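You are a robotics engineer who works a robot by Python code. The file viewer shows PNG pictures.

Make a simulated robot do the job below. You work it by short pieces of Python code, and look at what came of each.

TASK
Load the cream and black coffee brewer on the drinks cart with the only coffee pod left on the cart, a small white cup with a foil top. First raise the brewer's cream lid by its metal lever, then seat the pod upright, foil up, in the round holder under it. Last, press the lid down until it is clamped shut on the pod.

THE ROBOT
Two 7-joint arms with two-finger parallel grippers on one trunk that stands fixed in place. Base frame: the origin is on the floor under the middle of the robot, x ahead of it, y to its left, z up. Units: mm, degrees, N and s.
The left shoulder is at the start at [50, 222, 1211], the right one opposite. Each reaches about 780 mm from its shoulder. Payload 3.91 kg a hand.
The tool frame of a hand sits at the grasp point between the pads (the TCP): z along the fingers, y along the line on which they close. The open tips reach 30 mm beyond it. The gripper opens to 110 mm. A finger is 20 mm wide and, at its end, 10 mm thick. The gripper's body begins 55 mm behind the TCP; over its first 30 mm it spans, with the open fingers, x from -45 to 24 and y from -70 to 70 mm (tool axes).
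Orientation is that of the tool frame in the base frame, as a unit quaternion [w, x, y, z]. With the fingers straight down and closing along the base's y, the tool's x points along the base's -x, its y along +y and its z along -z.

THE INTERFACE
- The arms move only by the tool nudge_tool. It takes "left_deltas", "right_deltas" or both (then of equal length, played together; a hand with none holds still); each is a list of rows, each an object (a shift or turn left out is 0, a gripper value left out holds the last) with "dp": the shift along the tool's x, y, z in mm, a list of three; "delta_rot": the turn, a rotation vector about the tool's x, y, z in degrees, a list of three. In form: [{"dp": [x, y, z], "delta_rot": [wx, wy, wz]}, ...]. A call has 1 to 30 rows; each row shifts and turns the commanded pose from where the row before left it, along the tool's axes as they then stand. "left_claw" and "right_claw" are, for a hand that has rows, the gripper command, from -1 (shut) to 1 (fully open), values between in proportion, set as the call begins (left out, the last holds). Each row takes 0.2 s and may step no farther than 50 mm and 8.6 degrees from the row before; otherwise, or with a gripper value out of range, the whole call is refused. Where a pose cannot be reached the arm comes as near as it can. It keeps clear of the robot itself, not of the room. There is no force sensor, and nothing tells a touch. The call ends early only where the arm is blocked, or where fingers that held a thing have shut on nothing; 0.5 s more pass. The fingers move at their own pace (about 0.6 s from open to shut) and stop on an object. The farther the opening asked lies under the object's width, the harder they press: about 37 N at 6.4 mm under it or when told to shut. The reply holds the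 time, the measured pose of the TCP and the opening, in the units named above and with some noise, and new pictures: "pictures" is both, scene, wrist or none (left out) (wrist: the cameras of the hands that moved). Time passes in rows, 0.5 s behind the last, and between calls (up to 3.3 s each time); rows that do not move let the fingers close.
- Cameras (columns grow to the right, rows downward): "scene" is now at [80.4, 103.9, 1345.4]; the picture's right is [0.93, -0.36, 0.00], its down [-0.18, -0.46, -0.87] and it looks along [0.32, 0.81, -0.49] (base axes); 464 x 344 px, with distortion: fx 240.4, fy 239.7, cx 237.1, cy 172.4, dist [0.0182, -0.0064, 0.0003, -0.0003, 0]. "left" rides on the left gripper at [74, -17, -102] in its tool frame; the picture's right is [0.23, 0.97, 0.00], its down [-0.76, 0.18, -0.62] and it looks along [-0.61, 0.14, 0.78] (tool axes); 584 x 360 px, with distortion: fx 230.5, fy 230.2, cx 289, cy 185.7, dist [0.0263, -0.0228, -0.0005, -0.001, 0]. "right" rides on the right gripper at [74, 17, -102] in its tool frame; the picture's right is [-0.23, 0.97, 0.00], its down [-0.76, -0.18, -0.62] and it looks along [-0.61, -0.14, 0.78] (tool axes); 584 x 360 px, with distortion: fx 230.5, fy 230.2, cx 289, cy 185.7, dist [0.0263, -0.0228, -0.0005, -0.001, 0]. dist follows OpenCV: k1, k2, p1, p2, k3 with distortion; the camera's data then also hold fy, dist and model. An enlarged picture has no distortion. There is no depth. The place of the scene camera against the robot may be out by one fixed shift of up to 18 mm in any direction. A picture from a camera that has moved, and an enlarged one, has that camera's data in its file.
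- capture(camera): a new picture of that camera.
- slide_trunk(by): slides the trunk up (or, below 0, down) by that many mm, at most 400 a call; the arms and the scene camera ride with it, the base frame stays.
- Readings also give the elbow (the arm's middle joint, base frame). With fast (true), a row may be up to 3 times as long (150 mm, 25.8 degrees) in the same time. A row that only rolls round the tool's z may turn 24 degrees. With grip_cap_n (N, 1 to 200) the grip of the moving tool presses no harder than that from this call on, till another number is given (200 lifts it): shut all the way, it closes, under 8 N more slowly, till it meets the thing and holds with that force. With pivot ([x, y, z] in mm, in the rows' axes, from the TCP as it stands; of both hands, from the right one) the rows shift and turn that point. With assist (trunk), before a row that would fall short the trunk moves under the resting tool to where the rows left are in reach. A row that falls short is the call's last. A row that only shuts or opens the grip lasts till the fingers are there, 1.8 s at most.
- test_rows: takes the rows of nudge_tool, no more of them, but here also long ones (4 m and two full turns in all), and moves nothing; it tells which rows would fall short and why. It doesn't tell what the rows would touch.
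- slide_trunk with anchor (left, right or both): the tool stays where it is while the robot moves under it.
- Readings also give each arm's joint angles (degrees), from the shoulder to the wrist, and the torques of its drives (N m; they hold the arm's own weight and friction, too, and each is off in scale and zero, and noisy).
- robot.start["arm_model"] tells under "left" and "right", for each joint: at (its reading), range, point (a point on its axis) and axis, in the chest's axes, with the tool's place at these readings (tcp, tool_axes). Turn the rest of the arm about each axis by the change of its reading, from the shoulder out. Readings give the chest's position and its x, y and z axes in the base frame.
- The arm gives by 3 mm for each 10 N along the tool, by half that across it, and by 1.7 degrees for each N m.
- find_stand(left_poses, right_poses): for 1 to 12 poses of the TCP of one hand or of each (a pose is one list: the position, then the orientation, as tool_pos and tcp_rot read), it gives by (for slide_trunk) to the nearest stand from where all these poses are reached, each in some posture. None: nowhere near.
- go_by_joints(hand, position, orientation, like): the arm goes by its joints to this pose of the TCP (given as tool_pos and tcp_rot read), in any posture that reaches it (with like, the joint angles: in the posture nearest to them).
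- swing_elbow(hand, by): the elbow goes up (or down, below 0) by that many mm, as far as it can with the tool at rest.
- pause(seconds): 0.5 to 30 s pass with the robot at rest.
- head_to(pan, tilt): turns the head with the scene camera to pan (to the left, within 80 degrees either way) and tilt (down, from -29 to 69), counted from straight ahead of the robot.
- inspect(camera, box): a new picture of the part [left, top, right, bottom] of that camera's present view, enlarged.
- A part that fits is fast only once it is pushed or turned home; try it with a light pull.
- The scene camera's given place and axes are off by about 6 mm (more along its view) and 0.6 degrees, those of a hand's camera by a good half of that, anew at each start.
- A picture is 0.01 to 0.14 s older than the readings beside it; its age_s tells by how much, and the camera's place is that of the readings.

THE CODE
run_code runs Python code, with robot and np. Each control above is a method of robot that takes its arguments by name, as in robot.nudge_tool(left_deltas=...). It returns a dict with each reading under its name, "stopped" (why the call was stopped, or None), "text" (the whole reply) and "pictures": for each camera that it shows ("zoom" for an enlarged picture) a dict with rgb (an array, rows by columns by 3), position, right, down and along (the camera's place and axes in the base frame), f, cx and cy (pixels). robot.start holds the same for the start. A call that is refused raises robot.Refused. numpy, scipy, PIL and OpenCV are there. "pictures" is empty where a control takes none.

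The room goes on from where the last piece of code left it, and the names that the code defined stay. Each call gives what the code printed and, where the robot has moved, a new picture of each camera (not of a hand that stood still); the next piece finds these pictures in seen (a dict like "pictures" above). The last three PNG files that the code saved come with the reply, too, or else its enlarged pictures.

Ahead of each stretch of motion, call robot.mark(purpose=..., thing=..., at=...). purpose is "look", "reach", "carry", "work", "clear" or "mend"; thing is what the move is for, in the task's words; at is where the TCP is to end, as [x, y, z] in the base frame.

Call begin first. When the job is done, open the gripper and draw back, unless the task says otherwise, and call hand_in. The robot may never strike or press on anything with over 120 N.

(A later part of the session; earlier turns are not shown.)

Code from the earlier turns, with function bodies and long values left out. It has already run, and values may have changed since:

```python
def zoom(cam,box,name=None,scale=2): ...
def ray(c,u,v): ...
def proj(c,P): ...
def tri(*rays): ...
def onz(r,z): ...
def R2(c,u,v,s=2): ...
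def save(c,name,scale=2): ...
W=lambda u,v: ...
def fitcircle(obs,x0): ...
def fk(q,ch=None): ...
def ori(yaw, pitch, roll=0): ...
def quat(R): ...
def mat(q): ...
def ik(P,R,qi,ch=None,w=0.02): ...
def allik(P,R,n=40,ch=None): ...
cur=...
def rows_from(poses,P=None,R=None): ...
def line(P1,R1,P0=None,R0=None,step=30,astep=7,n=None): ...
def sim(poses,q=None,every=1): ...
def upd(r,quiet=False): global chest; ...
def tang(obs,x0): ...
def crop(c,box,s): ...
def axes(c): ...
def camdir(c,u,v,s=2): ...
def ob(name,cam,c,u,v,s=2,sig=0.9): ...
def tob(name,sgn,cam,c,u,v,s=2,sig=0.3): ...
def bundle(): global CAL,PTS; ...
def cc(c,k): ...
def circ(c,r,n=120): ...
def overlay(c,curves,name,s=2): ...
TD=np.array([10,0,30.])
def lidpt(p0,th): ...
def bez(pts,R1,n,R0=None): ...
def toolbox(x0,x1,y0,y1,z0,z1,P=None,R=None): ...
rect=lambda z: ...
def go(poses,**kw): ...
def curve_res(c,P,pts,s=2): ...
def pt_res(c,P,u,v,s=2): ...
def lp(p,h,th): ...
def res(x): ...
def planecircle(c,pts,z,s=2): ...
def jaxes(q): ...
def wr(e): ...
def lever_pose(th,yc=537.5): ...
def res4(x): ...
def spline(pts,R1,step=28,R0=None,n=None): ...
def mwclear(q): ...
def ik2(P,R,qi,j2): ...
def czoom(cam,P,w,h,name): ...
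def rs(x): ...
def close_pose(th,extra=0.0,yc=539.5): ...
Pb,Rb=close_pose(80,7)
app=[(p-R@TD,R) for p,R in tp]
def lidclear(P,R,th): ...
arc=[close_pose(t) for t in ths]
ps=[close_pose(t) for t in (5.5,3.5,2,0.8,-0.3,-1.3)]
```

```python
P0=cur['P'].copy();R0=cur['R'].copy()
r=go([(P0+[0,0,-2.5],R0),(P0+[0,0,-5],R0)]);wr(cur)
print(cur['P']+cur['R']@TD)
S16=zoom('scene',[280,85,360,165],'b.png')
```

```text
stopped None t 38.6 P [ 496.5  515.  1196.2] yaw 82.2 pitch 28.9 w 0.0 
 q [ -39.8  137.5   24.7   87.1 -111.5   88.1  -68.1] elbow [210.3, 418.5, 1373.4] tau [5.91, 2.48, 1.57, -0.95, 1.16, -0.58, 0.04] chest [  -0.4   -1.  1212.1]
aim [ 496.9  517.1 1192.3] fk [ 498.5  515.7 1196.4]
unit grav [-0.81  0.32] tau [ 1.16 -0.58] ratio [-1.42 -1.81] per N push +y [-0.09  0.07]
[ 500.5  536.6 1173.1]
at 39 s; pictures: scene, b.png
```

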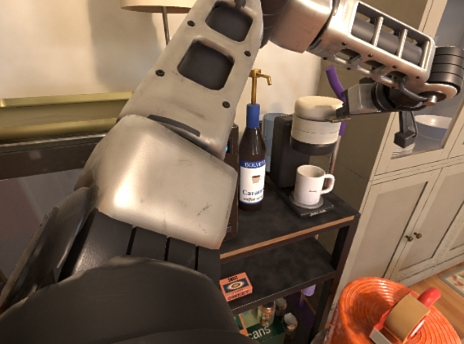

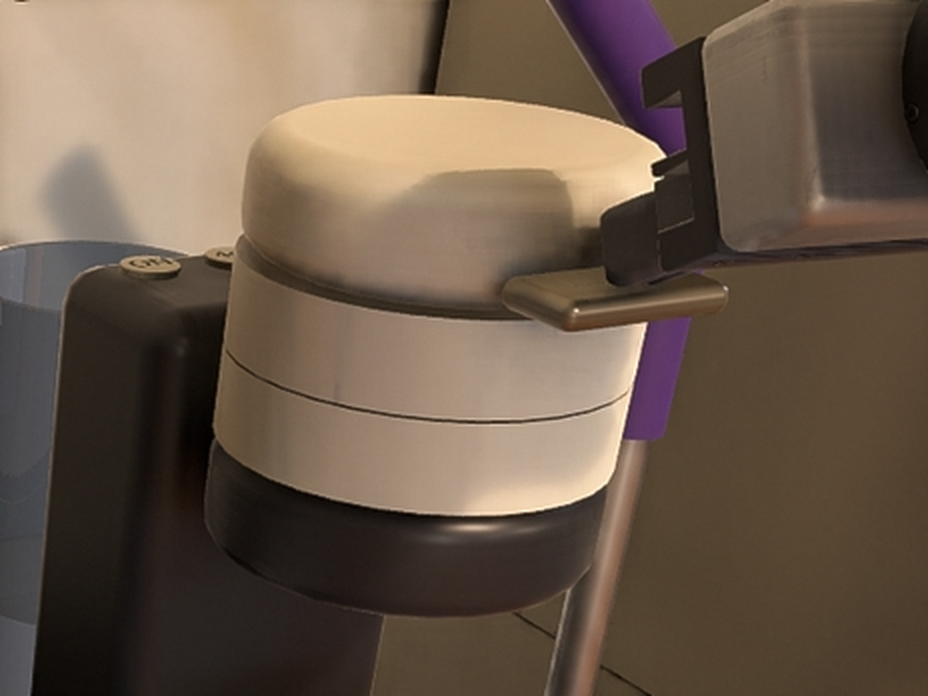

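```python
P0=cur['P'].copy();R0=cur['R'].copy()
robot.mark(purpose='clear',thing="the brewer's lid",at=[484,425,1262])
r=go([(P0+[0,0,8],R0),(P0+[-1,-8,24],R0)])
r=go(line([484,425,1262],cur['R'],n=4),left_claw=1)
S17=zoom('scene',[280,85,360,165],'a.png');S18=zoom('scene',[215,55,385,255],'b.png');H17=czoom('left',[500,580,1140],90,60,'c.png')
```

```text
stopped None t 39.5 P [ 496.   510.  1213.3] yaw 82.2 pitch 29.8 w 0.0 
 q [ -39.6  135.5   29.9   86.7 -112.6   92.3  -71.8] elbow [202.5, 425.5, 1368.6] tau [13.47, 4.52, 3.63, -3.67, -0.66, 0.15, 0.04] chest [   0.9    0.6 1211.5]
aim [ 496.5  507.4 1220.3] fk [ 497.5  511.4 1213.7]
stopped None t 40.7 P [ 483.7  423.3 1262.7] yaw 82.1 pitch 29.8 w 109.8 
 q [ -35.7  143.7   36.2   91.2 -103.9  102.6  -68.5] elbow [208.7, 389.0, 1401.1] tau [13.73, 3.77, 3.47, -3.58, -0.54, 0.29, 0.03] chest [   0.9    0.6 1211.1]
aim [ 484.  425. 1262.] fk [ 485.1  423.7 1262.8]
at 41 s; pictures: scene, left, a.png, b.png, c.png
```

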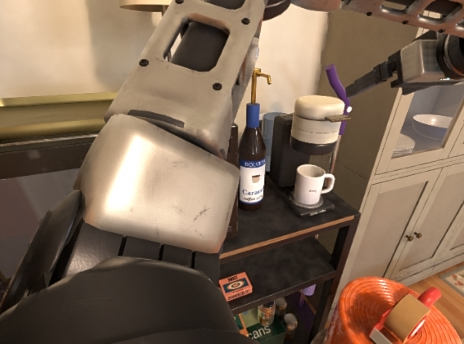

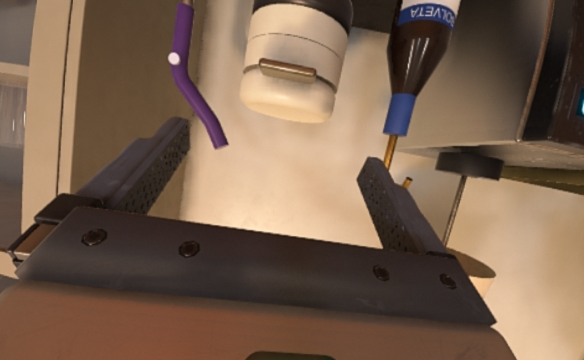

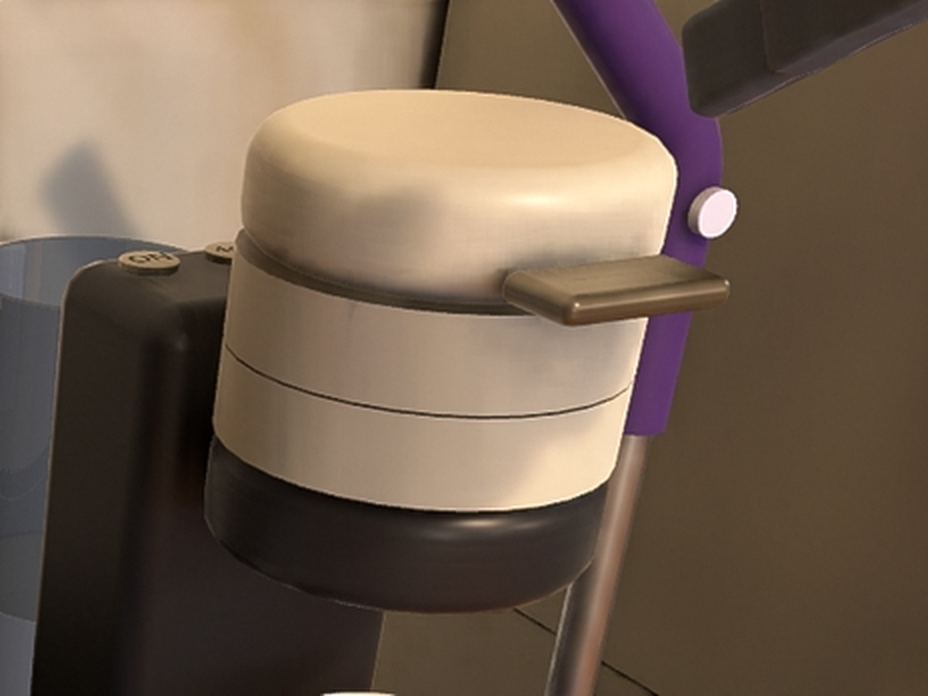

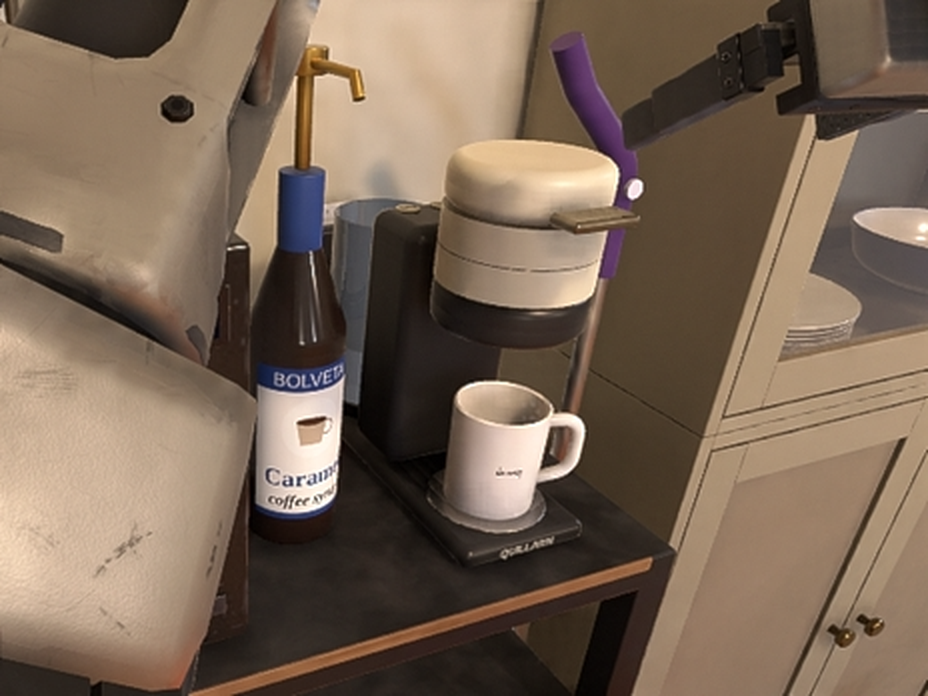

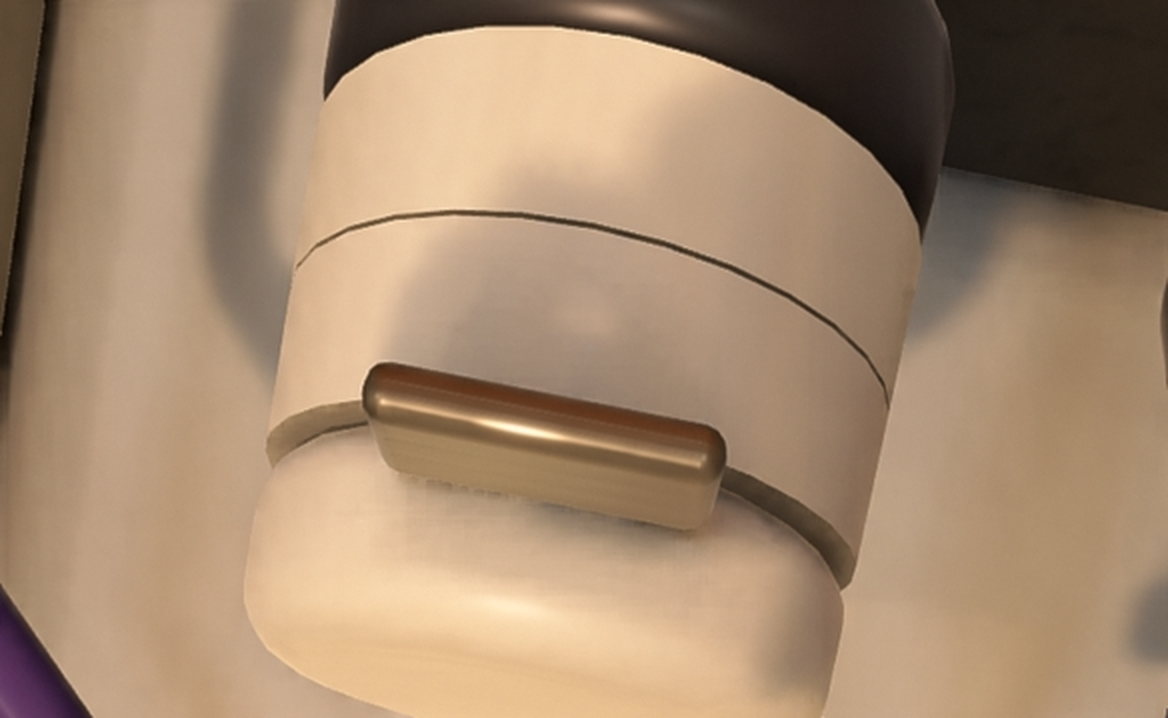

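Request:
hand_in()

```text
Handed in.
```

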